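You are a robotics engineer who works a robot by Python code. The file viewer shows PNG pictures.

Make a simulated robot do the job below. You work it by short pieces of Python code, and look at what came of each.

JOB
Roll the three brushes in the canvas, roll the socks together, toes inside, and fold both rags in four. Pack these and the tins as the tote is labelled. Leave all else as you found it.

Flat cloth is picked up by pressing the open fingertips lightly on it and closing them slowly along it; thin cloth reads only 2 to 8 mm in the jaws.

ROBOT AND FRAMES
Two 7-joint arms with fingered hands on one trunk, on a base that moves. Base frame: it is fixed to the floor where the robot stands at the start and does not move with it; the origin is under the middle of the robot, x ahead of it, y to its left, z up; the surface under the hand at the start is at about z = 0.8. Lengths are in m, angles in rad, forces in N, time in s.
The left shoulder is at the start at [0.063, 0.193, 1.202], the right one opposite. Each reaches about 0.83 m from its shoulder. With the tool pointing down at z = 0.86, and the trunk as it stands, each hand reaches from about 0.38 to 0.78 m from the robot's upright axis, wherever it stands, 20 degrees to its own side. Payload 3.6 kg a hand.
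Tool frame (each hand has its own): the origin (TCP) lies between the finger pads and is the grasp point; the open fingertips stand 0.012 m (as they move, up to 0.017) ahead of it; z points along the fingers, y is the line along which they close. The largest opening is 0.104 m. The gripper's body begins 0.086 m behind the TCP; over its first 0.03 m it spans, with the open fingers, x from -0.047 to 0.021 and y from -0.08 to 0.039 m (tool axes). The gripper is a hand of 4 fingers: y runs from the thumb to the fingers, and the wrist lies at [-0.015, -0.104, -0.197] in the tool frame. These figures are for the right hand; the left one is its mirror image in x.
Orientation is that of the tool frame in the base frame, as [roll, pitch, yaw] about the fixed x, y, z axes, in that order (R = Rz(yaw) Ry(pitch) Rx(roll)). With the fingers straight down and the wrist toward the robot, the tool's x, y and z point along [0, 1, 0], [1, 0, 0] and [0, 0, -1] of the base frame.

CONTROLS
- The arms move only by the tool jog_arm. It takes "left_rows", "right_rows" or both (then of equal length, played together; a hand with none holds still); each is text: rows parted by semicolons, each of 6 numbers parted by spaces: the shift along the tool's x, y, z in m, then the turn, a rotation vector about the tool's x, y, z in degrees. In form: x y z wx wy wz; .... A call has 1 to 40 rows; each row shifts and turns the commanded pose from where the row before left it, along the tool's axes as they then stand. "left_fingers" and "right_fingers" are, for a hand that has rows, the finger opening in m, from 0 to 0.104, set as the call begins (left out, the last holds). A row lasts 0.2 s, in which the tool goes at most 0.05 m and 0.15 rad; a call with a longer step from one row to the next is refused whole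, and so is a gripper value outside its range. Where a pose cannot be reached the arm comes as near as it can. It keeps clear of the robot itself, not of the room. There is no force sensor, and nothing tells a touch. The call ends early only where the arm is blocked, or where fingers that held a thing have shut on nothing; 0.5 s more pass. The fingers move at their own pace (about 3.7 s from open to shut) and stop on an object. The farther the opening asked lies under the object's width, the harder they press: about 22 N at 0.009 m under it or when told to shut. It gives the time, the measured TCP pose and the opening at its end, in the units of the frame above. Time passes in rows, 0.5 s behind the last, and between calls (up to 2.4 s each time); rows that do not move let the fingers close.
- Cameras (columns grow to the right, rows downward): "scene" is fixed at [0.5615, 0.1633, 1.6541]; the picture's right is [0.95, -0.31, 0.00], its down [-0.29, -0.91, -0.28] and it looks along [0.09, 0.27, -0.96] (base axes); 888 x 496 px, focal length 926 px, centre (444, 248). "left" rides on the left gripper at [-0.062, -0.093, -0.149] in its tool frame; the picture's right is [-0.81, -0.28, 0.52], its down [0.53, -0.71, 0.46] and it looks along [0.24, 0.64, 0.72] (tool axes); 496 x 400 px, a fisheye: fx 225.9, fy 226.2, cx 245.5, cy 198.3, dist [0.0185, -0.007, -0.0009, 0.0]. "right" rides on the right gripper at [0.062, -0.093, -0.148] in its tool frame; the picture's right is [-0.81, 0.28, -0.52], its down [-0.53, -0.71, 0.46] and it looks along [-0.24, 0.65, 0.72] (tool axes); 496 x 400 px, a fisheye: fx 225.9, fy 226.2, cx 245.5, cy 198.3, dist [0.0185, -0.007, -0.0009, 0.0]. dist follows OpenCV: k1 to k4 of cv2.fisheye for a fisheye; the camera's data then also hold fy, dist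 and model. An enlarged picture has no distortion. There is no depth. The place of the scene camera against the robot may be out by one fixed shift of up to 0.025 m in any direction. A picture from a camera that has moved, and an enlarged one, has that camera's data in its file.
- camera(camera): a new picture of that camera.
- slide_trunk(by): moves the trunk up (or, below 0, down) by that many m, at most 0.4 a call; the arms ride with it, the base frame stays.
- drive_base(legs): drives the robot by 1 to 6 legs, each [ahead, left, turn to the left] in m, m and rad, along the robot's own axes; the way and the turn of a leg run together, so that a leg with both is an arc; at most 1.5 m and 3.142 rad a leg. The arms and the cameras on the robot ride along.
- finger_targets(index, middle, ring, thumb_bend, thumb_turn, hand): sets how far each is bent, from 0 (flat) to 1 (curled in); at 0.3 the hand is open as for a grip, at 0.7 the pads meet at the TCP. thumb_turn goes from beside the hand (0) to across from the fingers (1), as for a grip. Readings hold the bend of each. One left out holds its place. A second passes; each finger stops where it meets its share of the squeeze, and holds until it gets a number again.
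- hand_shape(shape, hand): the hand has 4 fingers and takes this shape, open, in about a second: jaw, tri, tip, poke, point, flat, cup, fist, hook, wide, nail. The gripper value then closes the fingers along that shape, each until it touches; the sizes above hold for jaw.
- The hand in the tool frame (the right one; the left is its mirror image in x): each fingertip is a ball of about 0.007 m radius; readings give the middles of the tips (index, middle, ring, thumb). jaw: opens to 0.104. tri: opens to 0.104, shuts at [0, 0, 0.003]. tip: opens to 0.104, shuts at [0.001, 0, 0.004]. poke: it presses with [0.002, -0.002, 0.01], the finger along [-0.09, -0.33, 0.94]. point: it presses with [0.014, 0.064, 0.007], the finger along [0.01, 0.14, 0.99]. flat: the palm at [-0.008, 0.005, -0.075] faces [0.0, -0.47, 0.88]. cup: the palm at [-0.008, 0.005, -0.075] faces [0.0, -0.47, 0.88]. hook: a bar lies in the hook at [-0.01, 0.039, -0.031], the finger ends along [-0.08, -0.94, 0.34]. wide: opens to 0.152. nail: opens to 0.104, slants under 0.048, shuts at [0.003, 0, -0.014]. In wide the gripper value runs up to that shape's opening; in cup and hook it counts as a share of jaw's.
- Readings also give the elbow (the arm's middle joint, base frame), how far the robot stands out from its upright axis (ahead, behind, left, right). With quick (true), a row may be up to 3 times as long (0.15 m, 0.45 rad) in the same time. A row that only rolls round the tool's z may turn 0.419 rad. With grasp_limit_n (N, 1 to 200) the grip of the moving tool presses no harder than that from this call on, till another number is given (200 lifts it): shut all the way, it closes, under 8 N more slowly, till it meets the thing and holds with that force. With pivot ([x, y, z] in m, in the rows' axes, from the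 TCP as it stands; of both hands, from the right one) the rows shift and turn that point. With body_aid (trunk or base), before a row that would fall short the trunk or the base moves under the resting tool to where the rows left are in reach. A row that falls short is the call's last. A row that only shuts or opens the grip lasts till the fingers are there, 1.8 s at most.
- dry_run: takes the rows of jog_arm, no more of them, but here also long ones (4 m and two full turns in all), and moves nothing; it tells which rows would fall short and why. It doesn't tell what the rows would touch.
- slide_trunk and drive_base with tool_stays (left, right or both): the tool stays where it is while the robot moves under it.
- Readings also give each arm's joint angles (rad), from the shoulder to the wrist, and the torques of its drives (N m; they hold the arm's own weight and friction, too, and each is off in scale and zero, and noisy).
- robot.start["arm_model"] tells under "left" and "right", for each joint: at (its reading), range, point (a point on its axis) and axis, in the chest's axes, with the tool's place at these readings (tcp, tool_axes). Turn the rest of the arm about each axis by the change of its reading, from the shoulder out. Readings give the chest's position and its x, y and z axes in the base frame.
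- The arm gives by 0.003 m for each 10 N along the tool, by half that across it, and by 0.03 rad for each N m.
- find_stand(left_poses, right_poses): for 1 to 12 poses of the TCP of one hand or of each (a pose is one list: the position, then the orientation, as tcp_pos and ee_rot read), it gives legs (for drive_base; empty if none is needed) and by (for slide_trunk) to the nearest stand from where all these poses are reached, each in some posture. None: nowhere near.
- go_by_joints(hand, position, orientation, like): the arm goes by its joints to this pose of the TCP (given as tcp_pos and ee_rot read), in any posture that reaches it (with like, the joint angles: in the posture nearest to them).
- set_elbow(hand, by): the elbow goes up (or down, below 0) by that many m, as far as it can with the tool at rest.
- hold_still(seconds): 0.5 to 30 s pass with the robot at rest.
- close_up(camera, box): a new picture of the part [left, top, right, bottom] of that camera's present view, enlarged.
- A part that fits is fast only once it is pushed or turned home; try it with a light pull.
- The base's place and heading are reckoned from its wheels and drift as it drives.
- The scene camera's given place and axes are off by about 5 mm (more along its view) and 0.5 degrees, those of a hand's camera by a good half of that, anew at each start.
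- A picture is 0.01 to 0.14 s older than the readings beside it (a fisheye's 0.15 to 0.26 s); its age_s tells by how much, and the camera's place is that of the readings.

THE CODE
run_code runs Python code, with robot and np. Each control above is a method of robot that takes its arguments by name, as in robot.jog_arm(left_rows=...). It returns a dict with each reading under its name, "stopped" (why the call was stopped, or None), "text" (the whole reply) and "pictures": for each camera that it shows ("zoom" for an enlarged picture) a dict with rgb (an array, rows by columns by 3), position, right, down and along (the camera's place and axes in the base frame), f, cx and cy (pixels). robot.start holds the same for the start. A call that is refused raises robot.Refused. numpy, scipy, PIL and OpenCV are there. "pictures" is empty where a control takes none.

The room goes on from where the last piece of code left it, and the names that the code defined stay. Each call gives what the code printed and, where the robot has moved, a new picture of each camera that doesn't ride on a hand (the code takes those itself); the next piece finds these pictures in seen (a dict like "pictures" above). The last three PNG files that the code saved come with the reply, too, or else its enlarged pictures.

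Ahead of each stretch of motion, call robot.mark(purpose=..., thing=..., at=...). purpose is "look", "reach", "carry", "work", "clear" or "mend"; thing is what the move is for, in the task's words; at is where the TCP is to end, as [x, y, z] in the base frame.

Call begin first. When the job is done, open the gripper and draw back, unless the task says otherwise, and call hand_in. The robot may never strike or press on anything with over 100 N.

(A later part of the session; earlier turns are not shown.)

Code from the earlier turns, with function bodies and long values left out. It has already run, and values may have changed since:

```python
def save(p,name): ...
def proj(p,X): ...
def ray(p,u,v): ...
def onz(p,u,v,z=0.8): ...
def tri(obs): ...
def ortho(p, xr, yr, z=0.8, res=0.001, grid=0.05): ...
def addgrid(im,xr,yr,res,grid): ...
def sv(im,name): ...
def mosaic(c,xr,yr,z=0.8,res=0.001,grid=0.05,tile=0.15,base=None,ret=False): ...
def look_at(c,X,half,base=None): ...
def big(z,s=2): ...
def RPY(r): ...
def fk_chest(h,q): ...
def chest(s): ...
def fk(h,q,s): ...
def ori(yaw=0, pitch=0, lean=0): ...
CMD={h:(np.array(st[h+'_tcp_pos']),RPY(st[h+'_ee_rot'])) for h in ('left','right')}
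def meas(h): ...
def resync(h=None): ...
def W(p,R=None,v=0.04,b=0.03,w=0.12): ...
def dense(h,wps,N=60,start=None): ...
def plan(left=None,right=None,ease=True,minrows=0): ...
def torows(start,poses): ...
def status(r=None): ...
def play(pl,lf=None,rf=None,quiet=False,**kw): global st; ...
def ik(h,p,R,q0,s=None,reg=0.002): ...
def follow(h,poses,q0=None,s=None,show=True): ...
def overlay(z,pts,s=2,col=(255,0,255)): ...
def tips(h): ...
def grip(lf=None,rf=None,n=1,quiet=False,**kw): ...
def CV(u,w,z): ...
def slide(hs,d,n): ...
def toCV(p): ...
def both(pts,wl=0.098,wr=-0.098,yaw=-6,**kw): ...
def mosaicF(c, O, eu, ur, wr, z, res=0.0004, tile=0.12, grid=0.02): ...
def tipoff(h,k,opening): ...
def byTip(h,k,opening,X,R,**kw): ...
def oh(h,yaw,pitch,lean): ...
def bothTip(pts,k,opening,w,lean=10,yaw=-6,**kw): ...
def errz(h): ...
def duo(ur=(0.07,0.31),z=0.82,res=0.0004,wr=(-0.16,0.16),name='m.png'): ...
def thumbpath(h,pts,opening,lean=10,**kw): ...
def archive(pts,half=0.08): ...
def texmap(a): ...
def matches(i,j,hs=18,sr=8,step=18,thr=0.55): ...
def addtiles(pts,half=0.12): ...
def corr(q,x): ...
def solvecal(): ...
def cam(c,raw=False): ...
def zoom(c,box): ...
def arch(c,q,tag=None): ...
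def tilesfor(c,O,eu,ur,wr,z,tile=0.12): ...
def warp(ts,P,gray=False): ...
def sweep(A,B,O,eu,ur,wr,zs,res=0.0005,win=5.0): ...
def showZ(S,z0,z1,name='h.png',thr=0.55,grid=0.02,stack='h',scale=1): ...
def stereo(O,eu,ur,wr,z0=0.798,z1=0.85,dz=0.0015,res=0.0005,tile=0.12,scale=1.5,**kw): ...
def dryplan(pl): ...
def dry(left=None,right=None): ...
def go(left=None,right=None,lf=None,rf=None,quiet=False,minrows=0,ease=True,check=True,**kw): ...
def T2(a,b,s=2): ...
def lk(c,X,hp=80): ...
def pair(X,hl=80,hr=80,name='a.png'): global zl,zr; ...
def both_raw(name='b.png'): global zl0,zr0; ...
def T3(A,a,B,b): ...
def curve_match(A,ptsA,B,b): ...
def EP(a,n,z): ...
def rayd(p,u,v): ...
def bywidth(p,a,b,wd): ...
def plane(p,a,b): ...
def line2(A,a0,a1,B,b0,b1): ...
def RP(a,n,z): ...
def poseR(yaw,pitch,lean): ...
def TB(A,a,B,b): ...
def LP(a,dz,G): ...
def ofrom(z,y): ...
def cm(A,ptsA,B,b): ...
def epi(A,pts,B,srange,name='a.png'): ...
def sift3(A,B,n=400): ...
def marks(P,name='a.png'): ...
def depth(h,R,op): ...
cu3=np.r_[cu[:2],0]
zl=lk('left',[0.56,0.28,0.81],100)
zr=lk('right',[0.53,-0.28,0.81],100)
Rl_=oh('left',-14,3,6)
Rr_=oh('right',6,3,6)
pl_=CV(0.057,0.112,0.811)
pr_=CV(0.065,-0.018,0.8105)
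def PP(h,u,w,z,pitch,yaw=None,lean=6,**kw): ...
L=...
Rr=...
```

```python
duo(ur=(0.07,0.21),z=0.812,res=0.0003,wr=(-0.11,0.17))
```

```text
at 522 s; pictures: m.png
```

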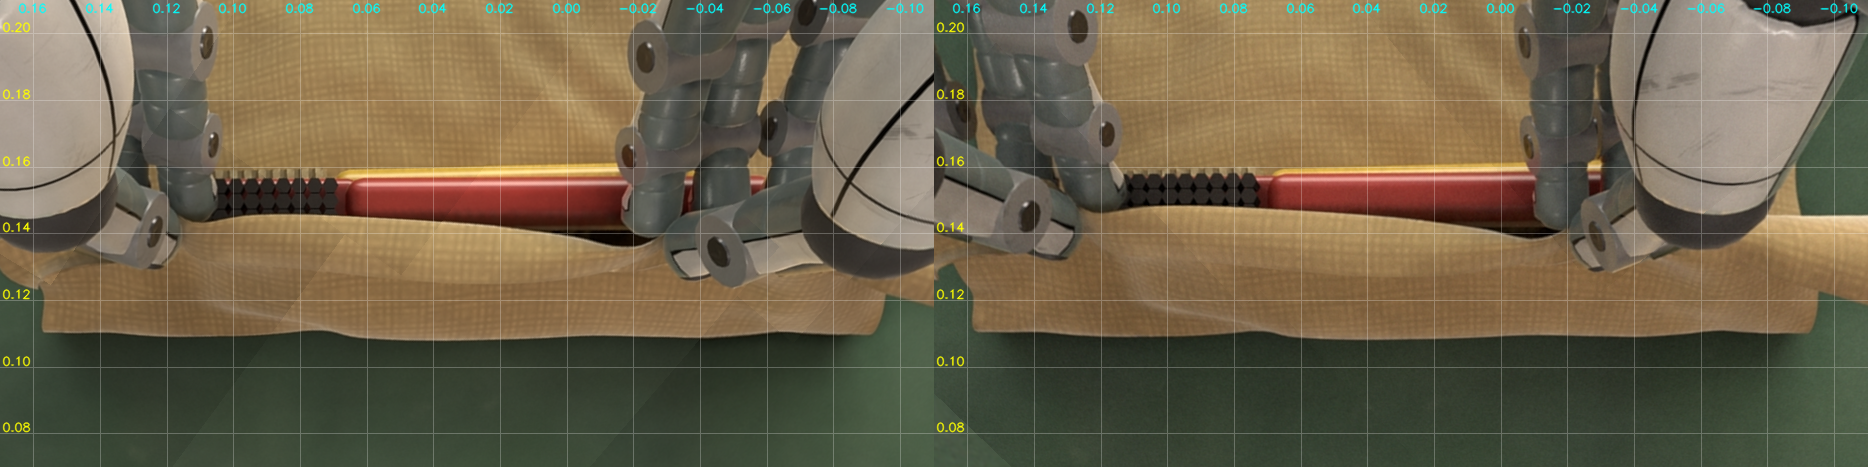

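```python
L=[PP('left',0.160,0.112,0.847,-28,v=0.006,b=0.005),PP('left',0.171,0.112,0.840,-30,v=0.006)]
Rr=[PP('right',0.159,-0.018,0.845,-28,v=0.006,b=0.005),PP('right',0.171,-0.018,0.839,-30,v=0.006)]
if dry(L,Rr):
    robot.mark(purpose='work',thing='canvas flap',at=list(L[-1]['p']))
    try: go(left=L,right=Rr)
    except RuntimeError as e: print(e)
    duo(ur=(0.07,0.23),z=0.815,res=0.0003,wr=(-0.11,0.17))
    pair(CV(0.15,0.045,0.82),110,110)
```

```text
left: p=[0.5205 0.0899 0.8441] err=[0.7 0.5 0.7]mm 0.2deg open=0.0 q=[ 1.69  0.52 -1.5   1.4   1.3  -1.28  0.7 ]
right: p=[ 0.5061 -0.04    0.843 ] err=[-0.1 -0.   0.6]mm 0.4deg open=0.0019 q=[ 1.92  0.42 -1.88  1.45  1.46 -1.07  1.03]
t 523.6 stopped None chest [0.0446, 0.0, 1.2101] base [-0.0002, 0.001, 0.001]
right pic starts at col 992 (992, 992, 3) (992, 992, 3)
at 524 s; pictures: scene, m.png, a.png
```

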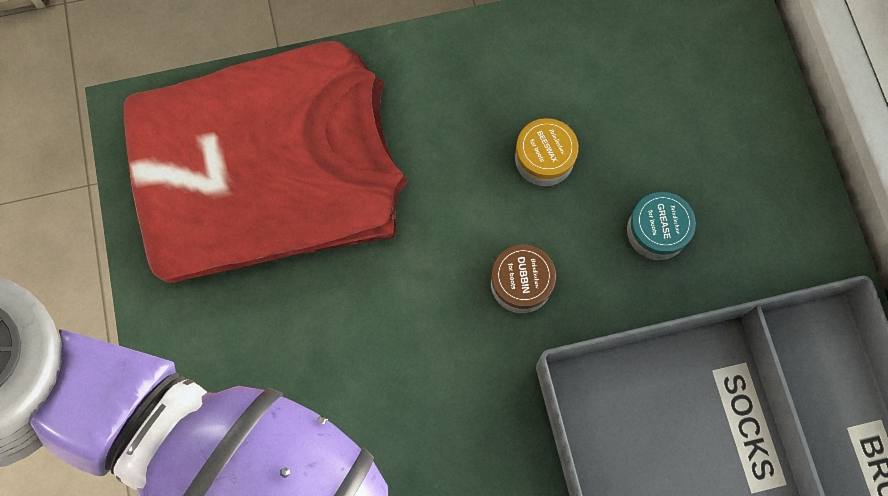

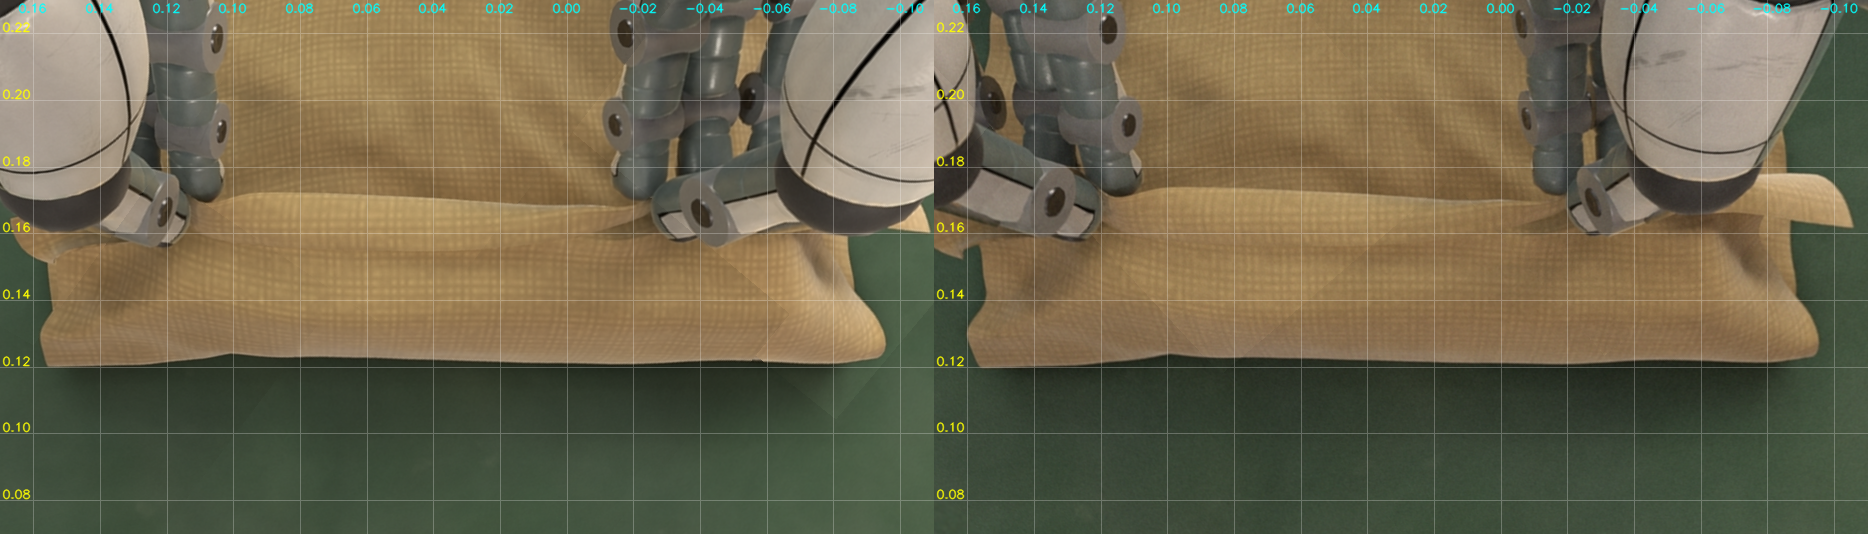

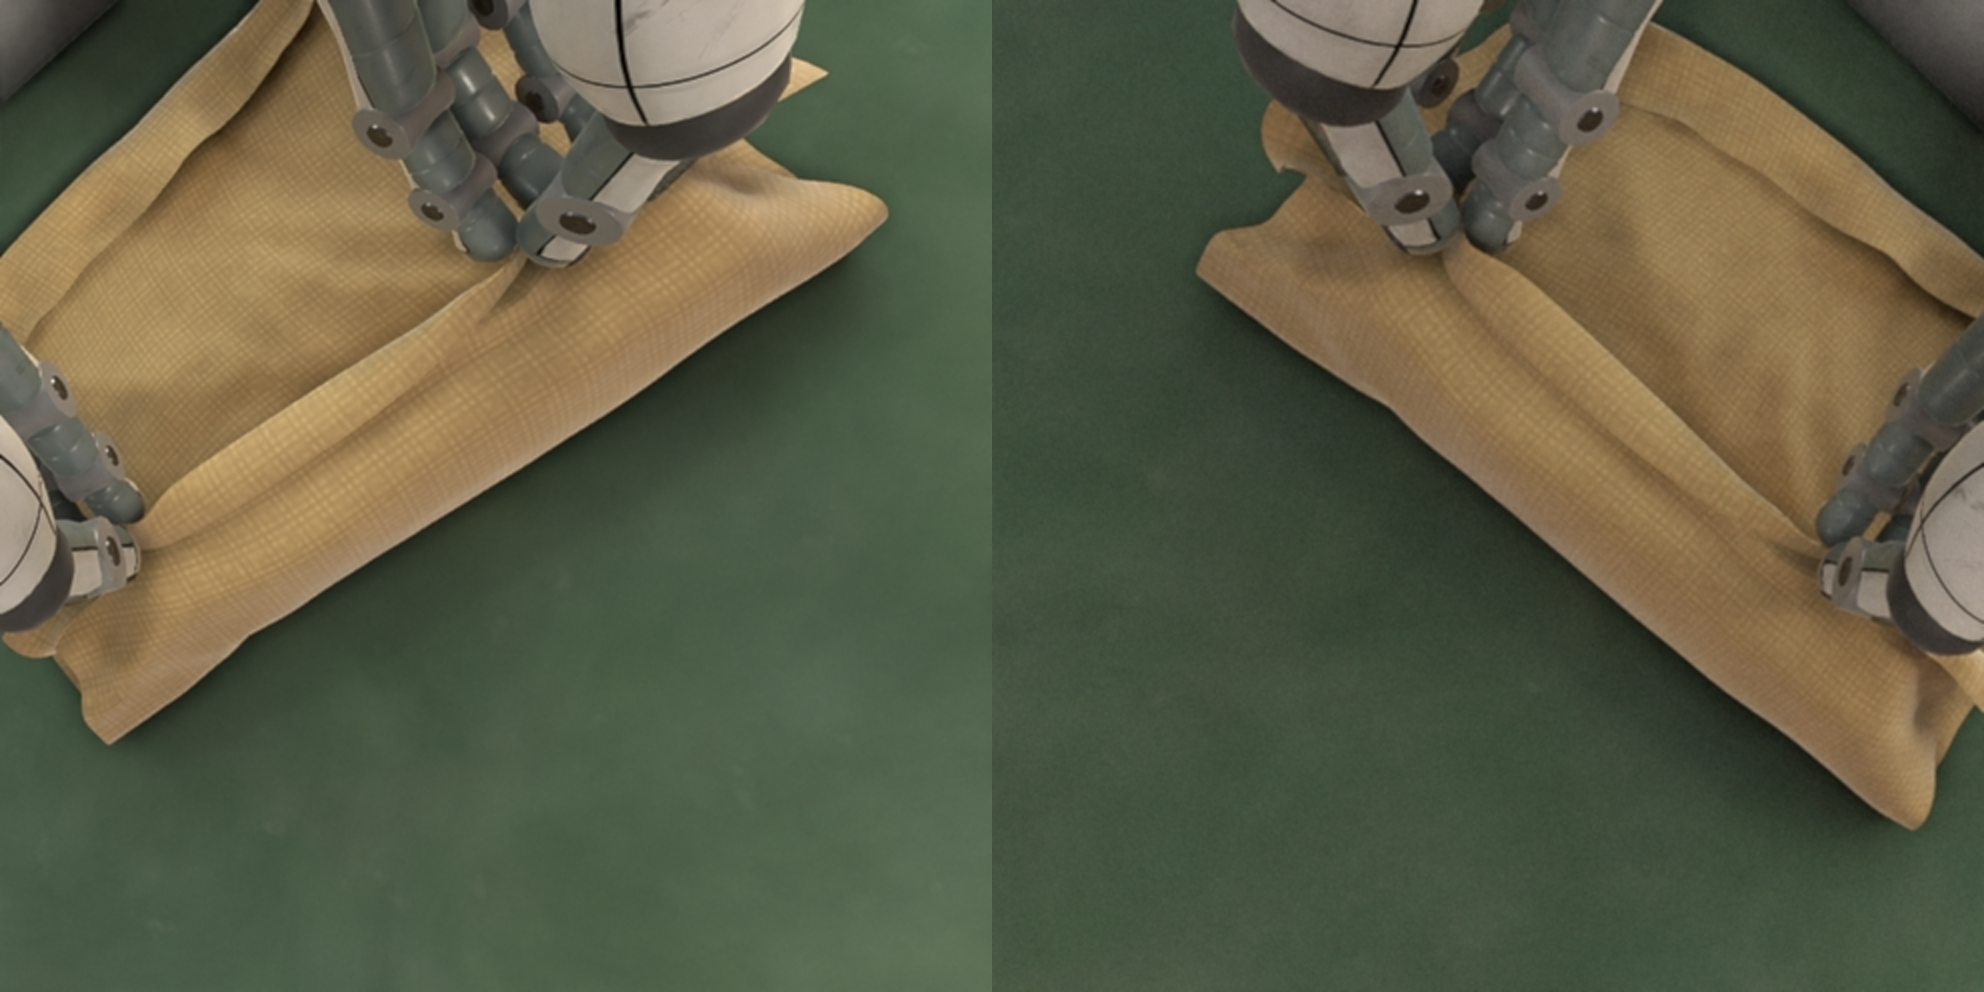

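```python
robot.mark(purpose='work',thing='canvas flap',at=list(CV(0.185,0.112,0.826)))
try: go(left=[W(CMD['left'][0]+CMD['left'][1][:,1]*0.005,CMD['left'][1],v=0.002)],right=[W(CMD['right'][0]+CMD['right'][1][:,1]*0.005,CMD['right'][1],v=0.002)],lf=0.014,rf=0.014)
except RuntimeError as e: print(e)
def TH(h,u,w,z,pitch,op,yaw=None,lean=6,**kw):
    R=oh(h,(-14 if h=='left' else 6) if yaw is None else yaw,pitch,lean); return byTip(h,'thumb',op,CV(u,w,z),R,**kw)
L=[TH('left',0.171,0.111,0.837,-25,0.014,v=0.005,b=0.004),TH('left',0.173,0.111,0.825,-18,0.014,v=0.005)]
Rr=[TH('right',0.171,-0.017,0.837,-25,0.014,v=0.005,b=0.004),TH('right',0.173,-0.017,0.825,-18,0.014,v=0.005)]
go(left=L,right=Rr)
robot.mark(purpose='reach',thing='canvas far edge',at=list(CV(0.23,0.125,0.88)))
go(left=[TH('left',0.185,0.111,0.829,-15,0.014,v=0.01,b=0.008),W(CV(0.225,0.125,0.885),oh('left',-10,0,6),v=0.025)],right=[TH('right',0.185,-0.017,0.829,-15,0.014,v=0.01,b=0.008),W(CV(0.235,-0.065,0.885),oh('right',0,0,6),v=0.025)])
duo(ur=(0.09,0.33),z=0.808,res=0.0003,wr=(-0.12,0.17))
pair(CV(0.23,0.035,0.81),110,110)
```

```text
left: p=[0.5249 0.0887 0.841 ] err=[0.9 0.3 0.1]mm 0.2deg open=0.0139 q=[ 1.68  0.51 -1.5   1.37  1.3  -1.27  0.68]
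right: p=[ 0.5108 -0.0403  0.8406] err=[ 0.3 -0.8  0.7]mm 0.1deg open=0.0139 q=[ 1.91  0.41 -1.88  1.41  1.48 -1.07  1.  ]
t 526.1 stopped None chest [0.0446, 0.0, 1.2101] base [-0.0002, 0.001, 0.001]
left: p=[0.5353 0.0853 0.8234] err=[1.3 0.2 0. ]mm 0.1deg open=0.0139 q=[ 1.62  0.59 -1.51  1.52  1.09 -1.09  0.81]
right: p=[ 0.5211 -0.0376  0.8234] err=[0.2 0.2 0. ]mm 0.2deg open=0.0141 q=[ 1.91  0.45 -1.95  1.57  1.16 -0.92  1.26]
t 527.7 stopped None chest [0.0445, -0.0002, 1.2105] base [-0.0002, 0.001, 0.001]
left: p=[0.5739 0.097  0.885 ] err=[1.1 0.2 0. ]mm 0.3deg open=0.0139 q=[ 1.65  0.72 -1.47  1.73  0.8  -1.    1.04]
right: p=[ 0.563  -0.0936  0.8859] err=[ 0.1 -0.4  0.9]mm 0.2deg open=0.0141 q=[ 1.98  0.66 -1.94  1.8   0.77 -0.95  1.54]
t 529.3 stopped None chest [0.0442, -0.0001, 1.2116] base [-0.0002, 0.001, 0.001]
right pic starts at col 992 (992, 992, 3) (992, 992, 3)
at 529 s; pictures: scene, m.png, a.png
```

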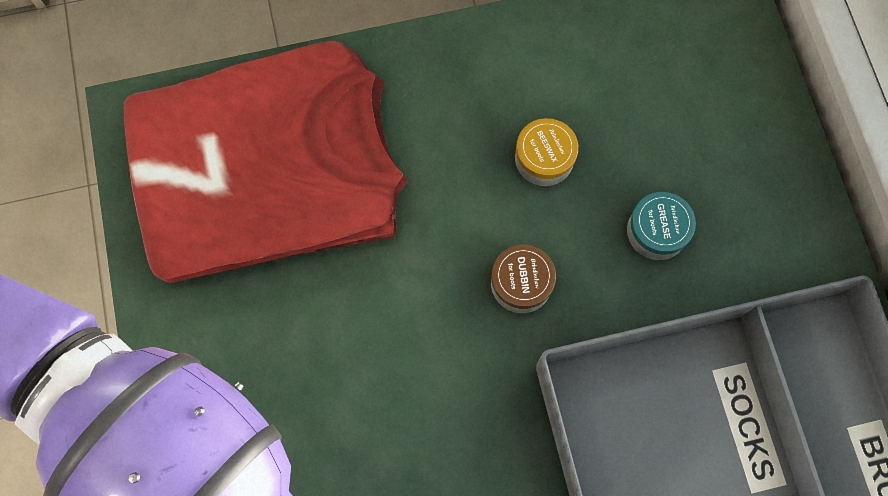

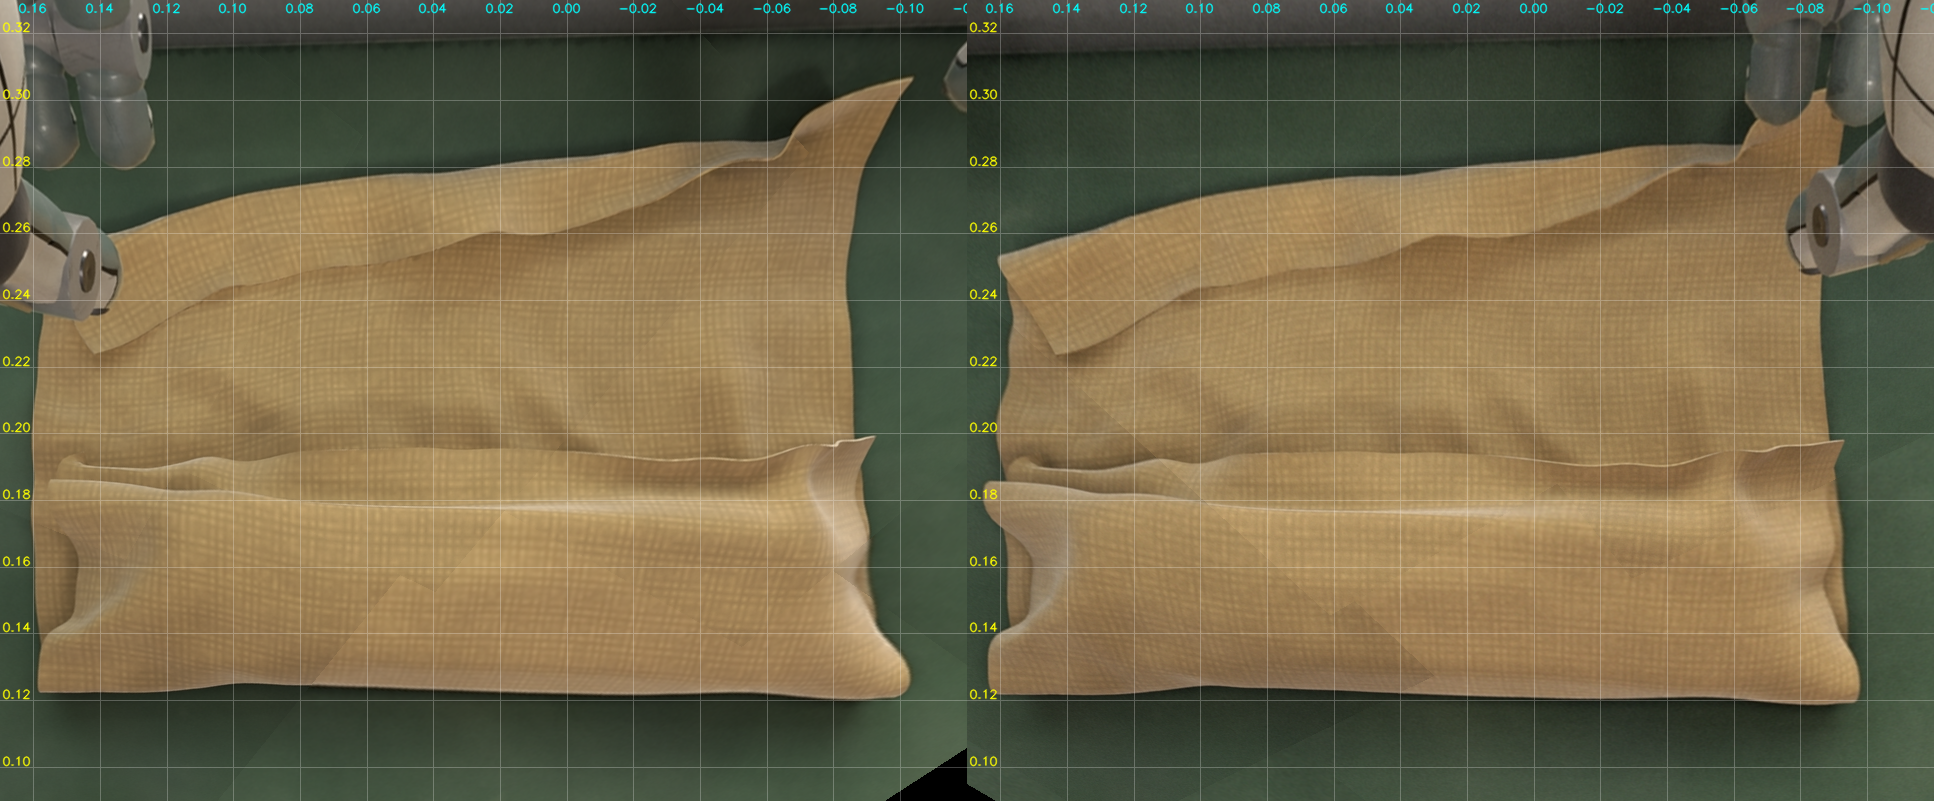

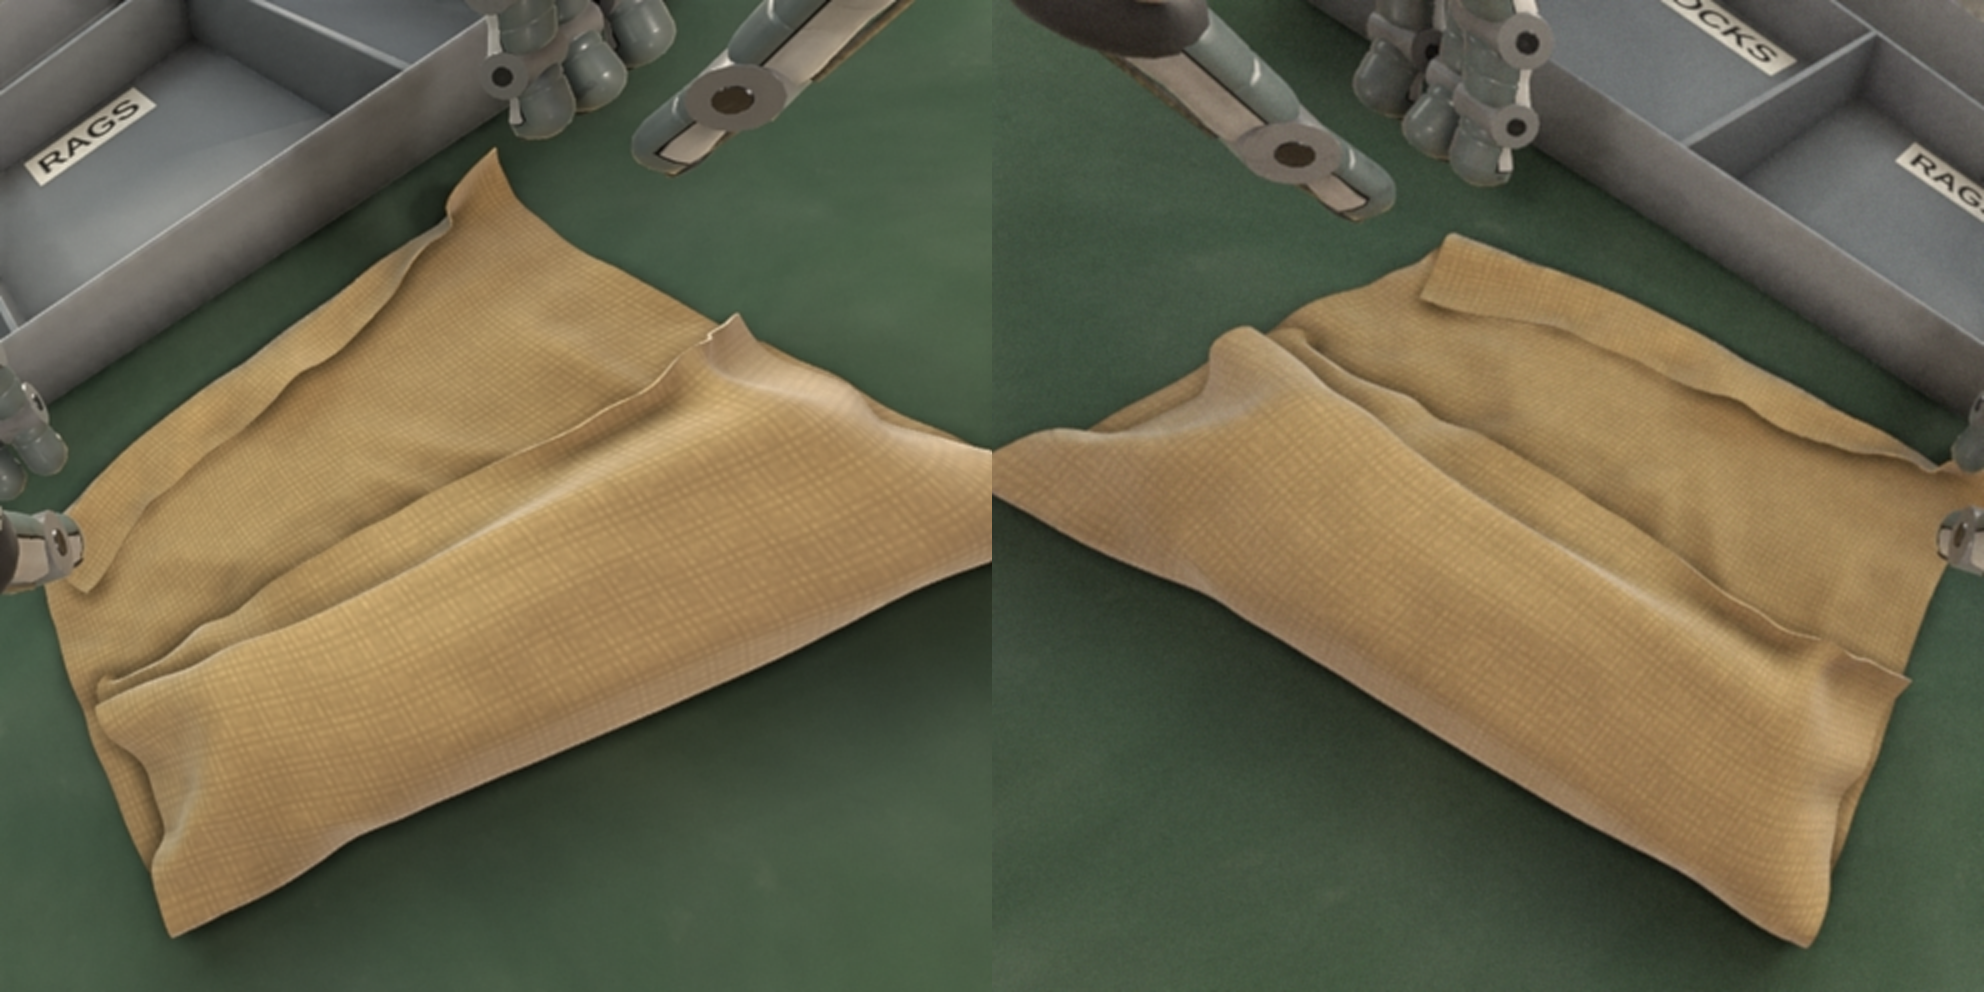

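```python
pair(CV(0.275,-0.02,0.815),42,50)
```

```text
right pic starts at col 992 (992, 992, 3) (992, 992, 3)
at 529 s; pictures: a.png
```

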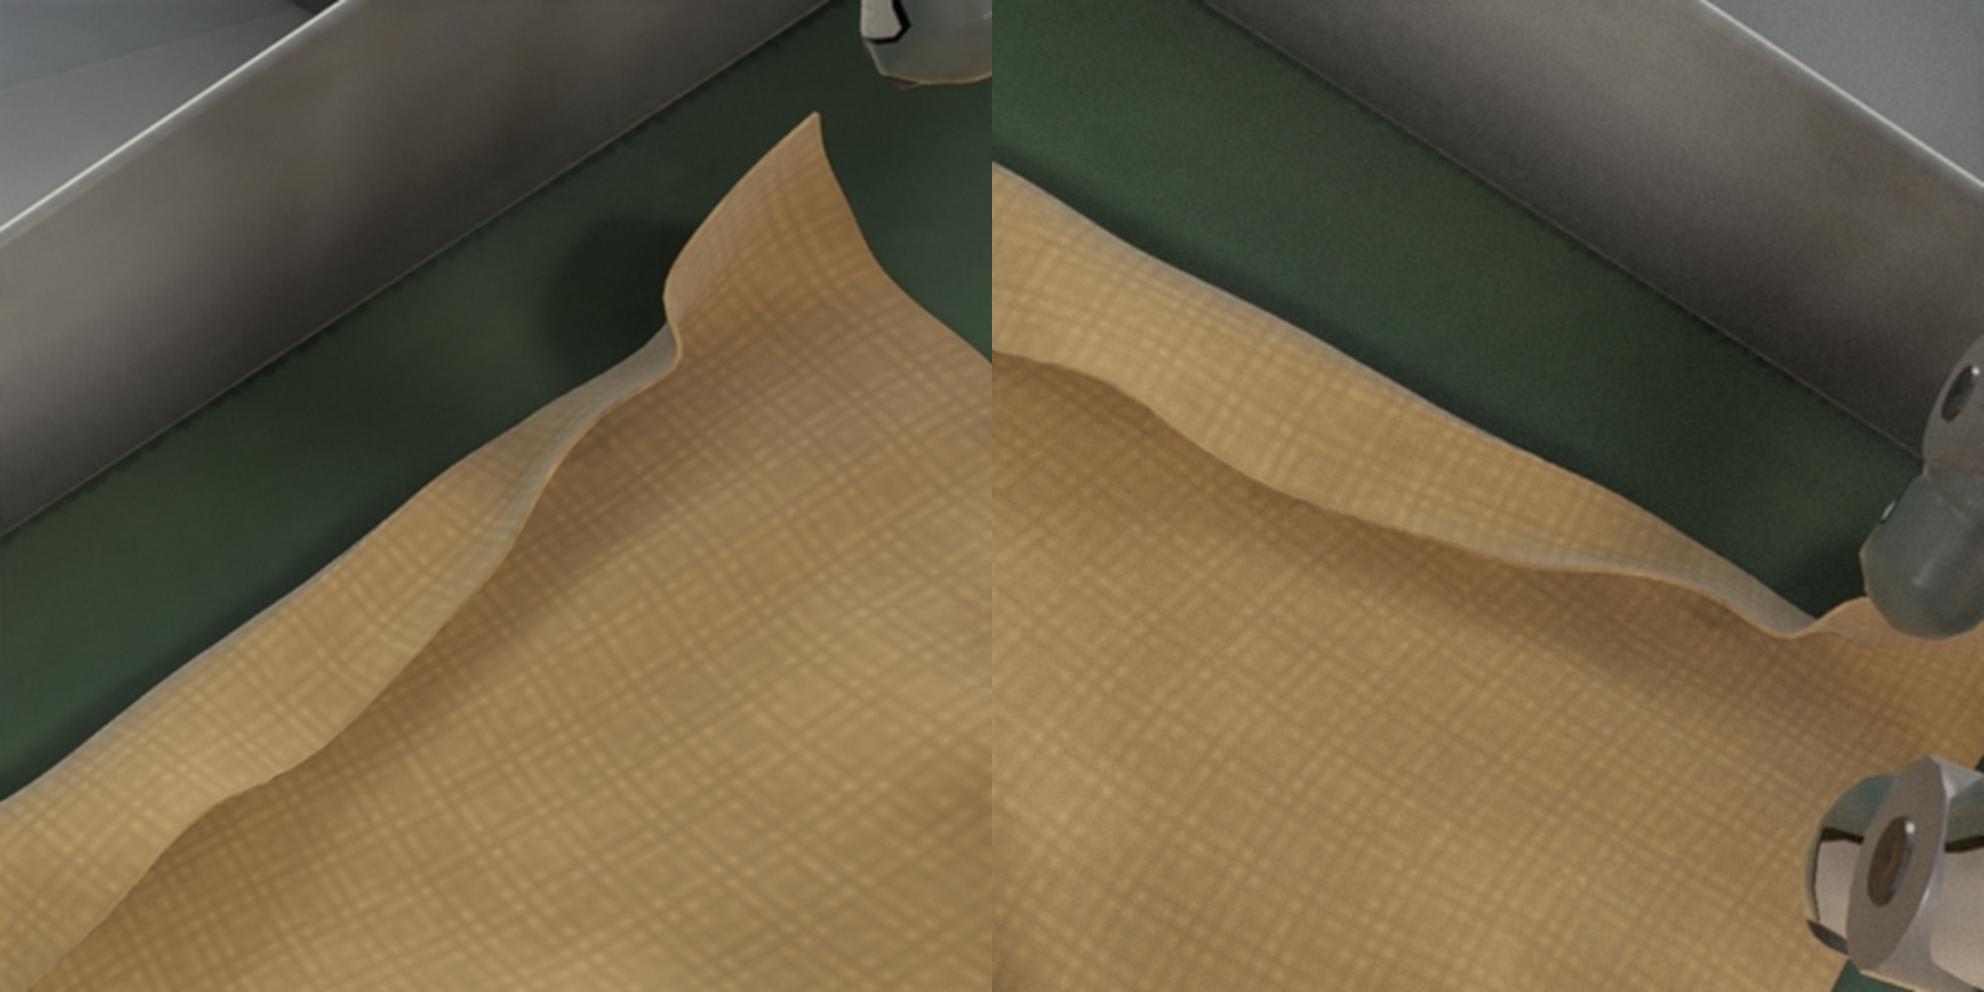

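```python
o=992
print('notch',T3(zl,(678,365),zr,(1782-o,635)))
print('bend1',T3(zl,(575,437),zr,(1670-o,578)))
print('bend2',T3(zl,(505,555),zr,(1530-o,565)))
print('bend3',T3(zl,(320,752),zr,(1260-o,482)))
print('arch',T3(zl,(205,812),zr,(1100-o,378)))
print('crest',T3(zl,(668,285),zr,(1855-o,600)))
```

```text
notch (array([ 0.2777, -0.0585,  0.8146]), array([0.0002, 0.0002]))
bend1 (array([ 0.2752, -0.0421,  0.8159]), array([0.0004, 0.0004]))
bend2 (array([ 0.2678, -0.0264,  0.8122]), array([0.0003, 0.0003]))
bend3 (array([0.2591, 0.0068, 0.8083]), array([0.0001, 0.0001]))
arch (array([0.2523, 0.0265, 0.8219]), array([0.0002, 0.0002]))
crest (array([ 0.2865, -0.0643,  0.8182]), array([0.0005, 0.0005]))
at 529 s; pictures: none, as the robot has not moved
```

```python
Rr_=oh('right',8,15,4)
print(depth('right',Rr_,0.02),depth('right',Rr_,0.0))
pr_=CV(0.2825,-0.055,0.8145)
Rr=[W(pr_+[-0.003,0,0.025],Rr_,v=0.02,b=0.008),W(pr_,Rr_,v=0.008)]
robot.mark(purpose='reach',thing='canvas far edge',at=list(pr_))
go(right=Rr,rf=0.02)
print([np.round(toCV(t),4) for t in tips('right')])
pair(CV(0.28,-0.05,0.815),42,50)
```

```text
{'index': -0.0011, 'middle': 0.0001, 'ring': -0.0026, 'thumb': 0.0074} {'index': 0.0015, 'middle': 0.0027, 'ring': -0.0001, 'thumb': 0.0048}
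left: p=[0.5729 0.097  0.8856] err=[0.1 0.2 0.6]mm 0.4deg open=0.0139 q=[ 1.65  0.72 -1.47  1.73  0.8  -1.    1.04]
right: p=[ 0.6103 -0.0886  0.8173] err=[-0.9 -0.4  2.8]mm 0.4deg open=0.0195 q=[ 1.74  0.6  -1.92  1.58  0.2  -0.75  1.7 ]
t 531.3 stopped None chest [0.0434, -0.0, 1.211] base [-0.0002, 0.001, 0.001]
[array([ 0.2972, -0.0453,  0.8183]), array([ 0.3001, -0.0615,  0.817 ]), array([ 0.3049, -0.0772,  0.8202]), array([ 0.2656, -0.0595,  0.8094])]
right pic starts at col 992 (992, 992, 3) (992, 992, 3)
at 532 s; pictures: scene, a.png
```

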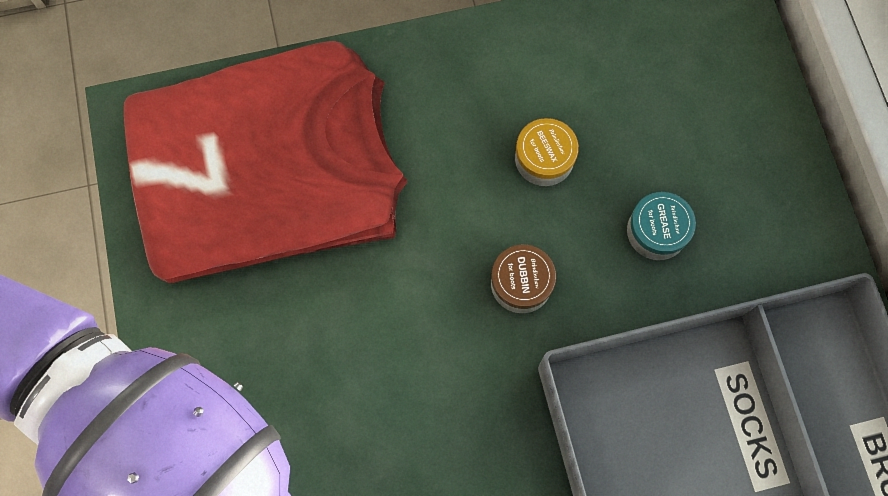

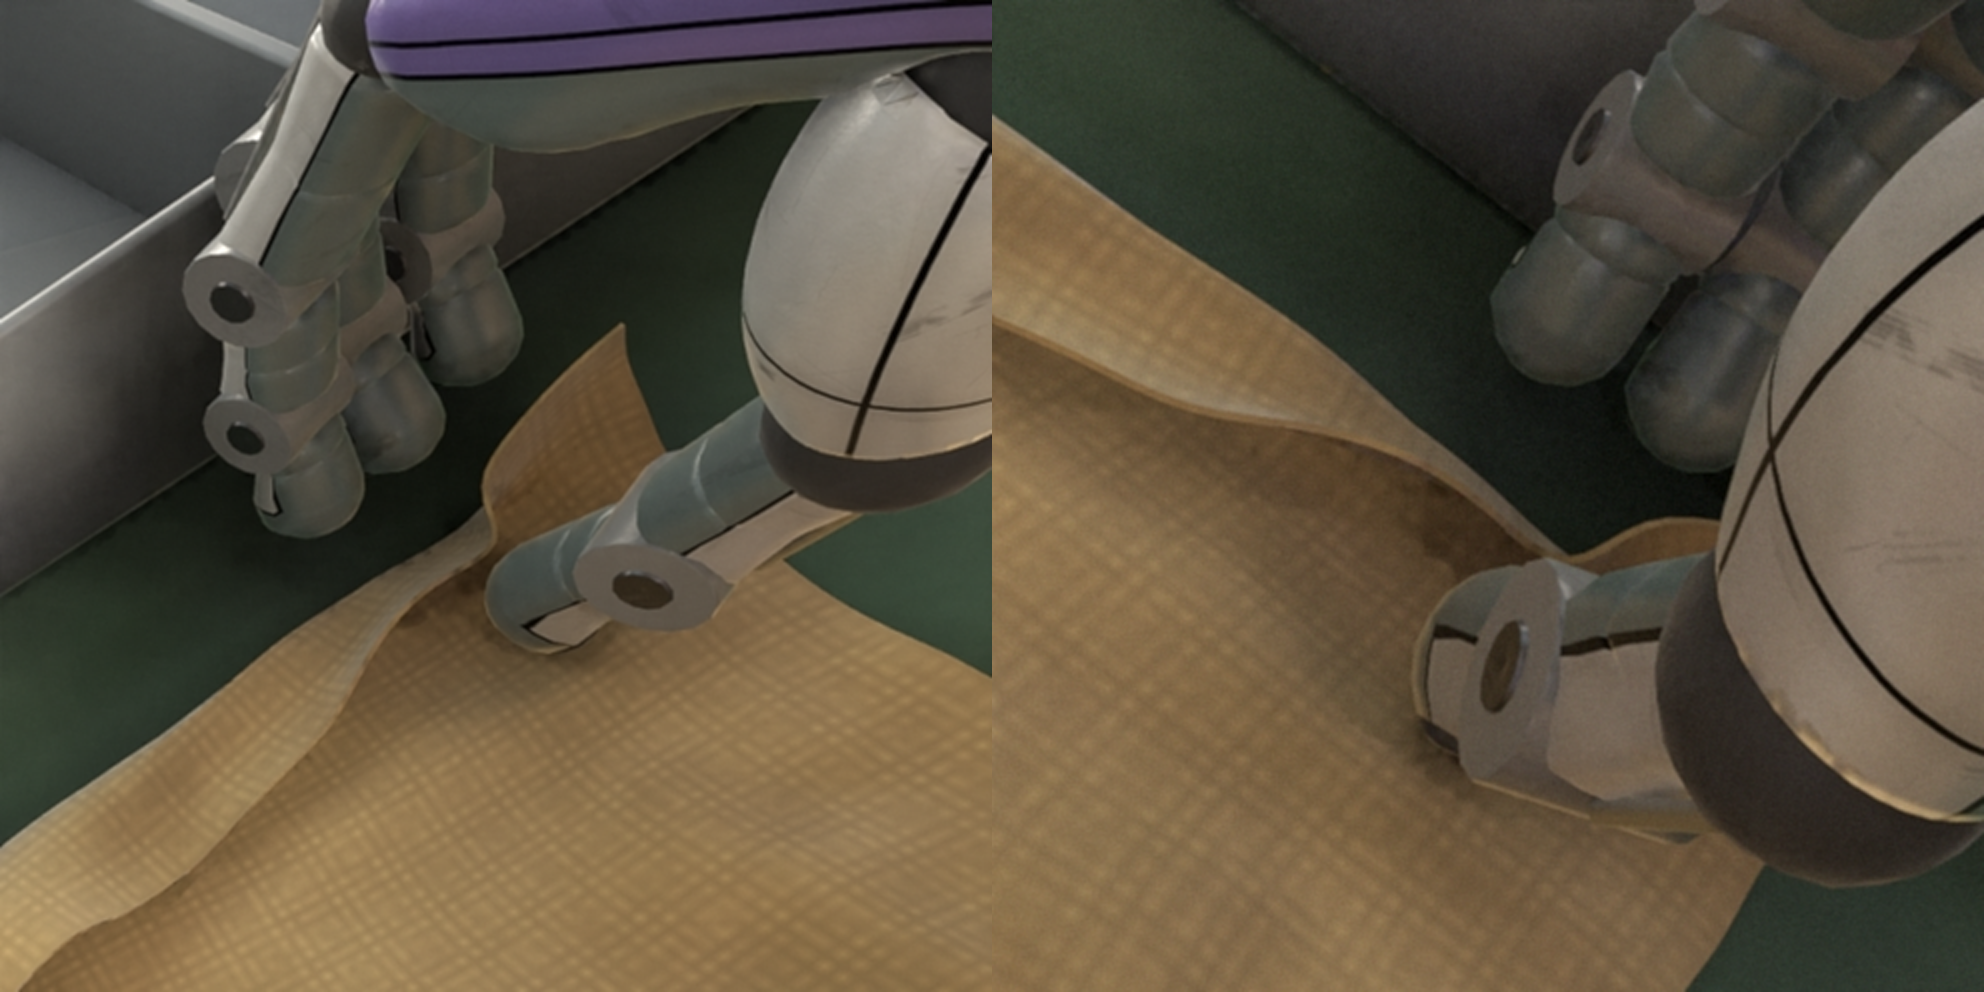

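```python
robot.mark(purpose='work',thing='canvas far edge',at=list(CV(0.272,-0.056,0.845)))
p2=CV(0.276,-0.056,0.8122)
go(right=[W(p2,Rr_,v=0.0015)],rf=0.0,grasp_limit_n=15)
grip(rf=0.0,n=1)
try: go(right=[W(CV(0.270,-0.056,0.845),Rr_,v=0.008)])
except RuntimeError as e: print(e)
pair(CV(0.265,0.03,0.815),85,100)
```

```text
left: p=[0.5735 0.097  0.885 ] err=[0.7 0.2 0. ]mm 0.4deg open=0.0139 q=[ 1.65  0.72 -1.47  1.73  0.8  -1.    1.04]
right: p=[ 0.6058 -0.0885  0.815 ] err=[1.2 0.  2.8]mm 0.2deg open=0.0 q=[ 1.73  0.61 -1.92  1.6   0.19 -0.76  1.7 ]
t 534.4 stopped None chest [0.0442, 0.0001, 1.2109] base [-0.0002, 0.001, 0.001]
left: p=[0.5735 0.097  0.885 ] err=[0.7 0.2 0. ]mm 0.4deg open=0.0139 q=[ 1.65  0.72 -1.47  1.73  0.8  -1.    1.04]
right: p=[ 0.6058 -0.0885  0.8149] err=[1.2 0.  2.7]mm 0.2deg open=0.0 q=[ 1.73  0.61 -1.92  1.6   0.19 -0.76  1.7 ]
t 534.8 stopped None chest [0.0442, 0.0001, 1.2109] base [-0.0002, 0.001, 0.001]
left: p=[0.5736 0.097  0.8852] err=[0.8 0.2 0.2]mm 0.4deg open=0.0139 q=[ 1.65  0.72 -1.47  1.73  0.8  -1.    1.04]
right: p=[ 0.5985 -0.0873  0.8453] err=[-0.2  0.6  0.3]mm 0.1deg open=0.0 q=[ 1.81  0.65 -1.93  1.7   0.26 -0.82  1.67]
t 536.5 stopped None chest [0.0445, 0.0, 1.2102] base [-0.0002, 0.001, 0.001]
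right pic starts at col 992 (992, 992, 3) (992, 992, 3)
at 537 s; pictures: scene, a.png
```

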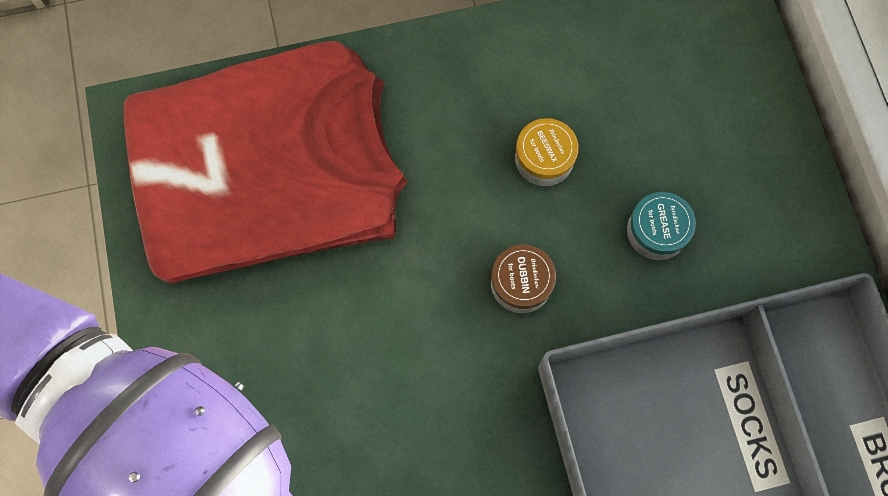

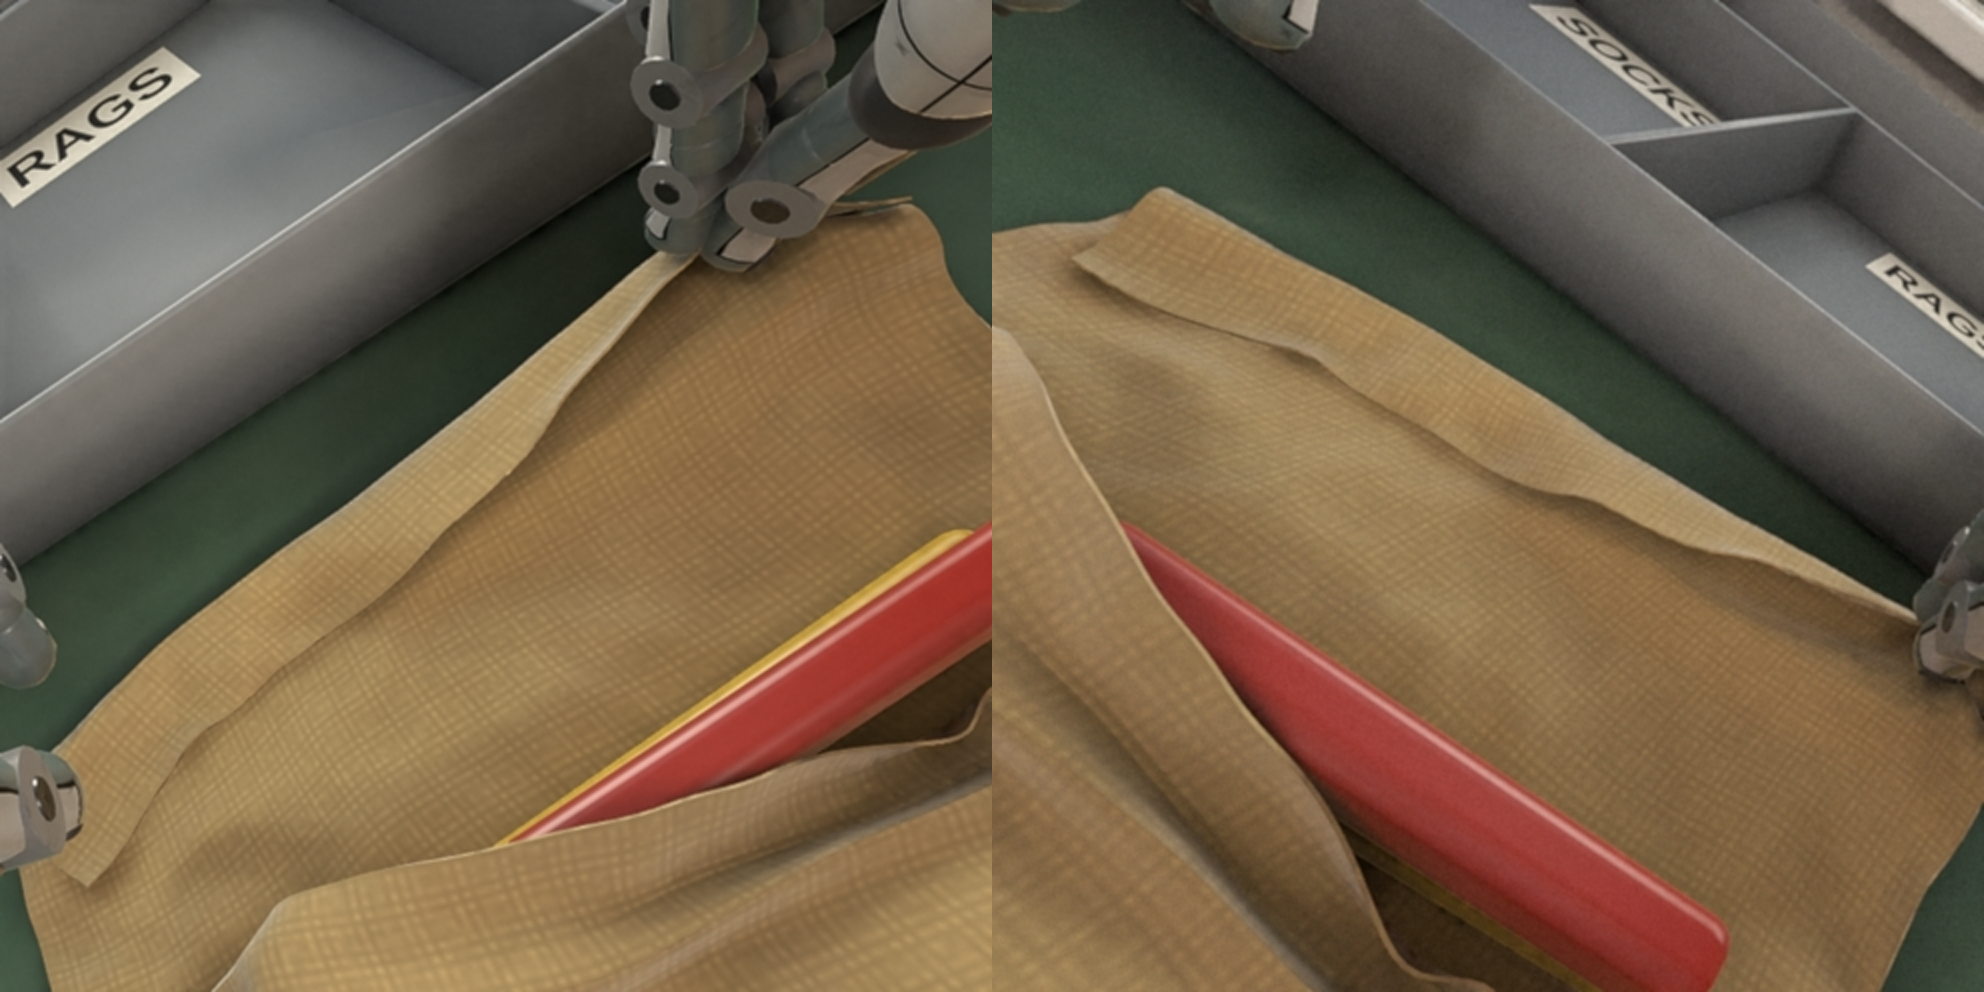

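```python
duo(ur=(0.05,0.31),z=0.815,res=0.0003,wr=(-0.12,0.17))
both_raw()
```

```text
at 537 s; pictures: m.png, b.png
```

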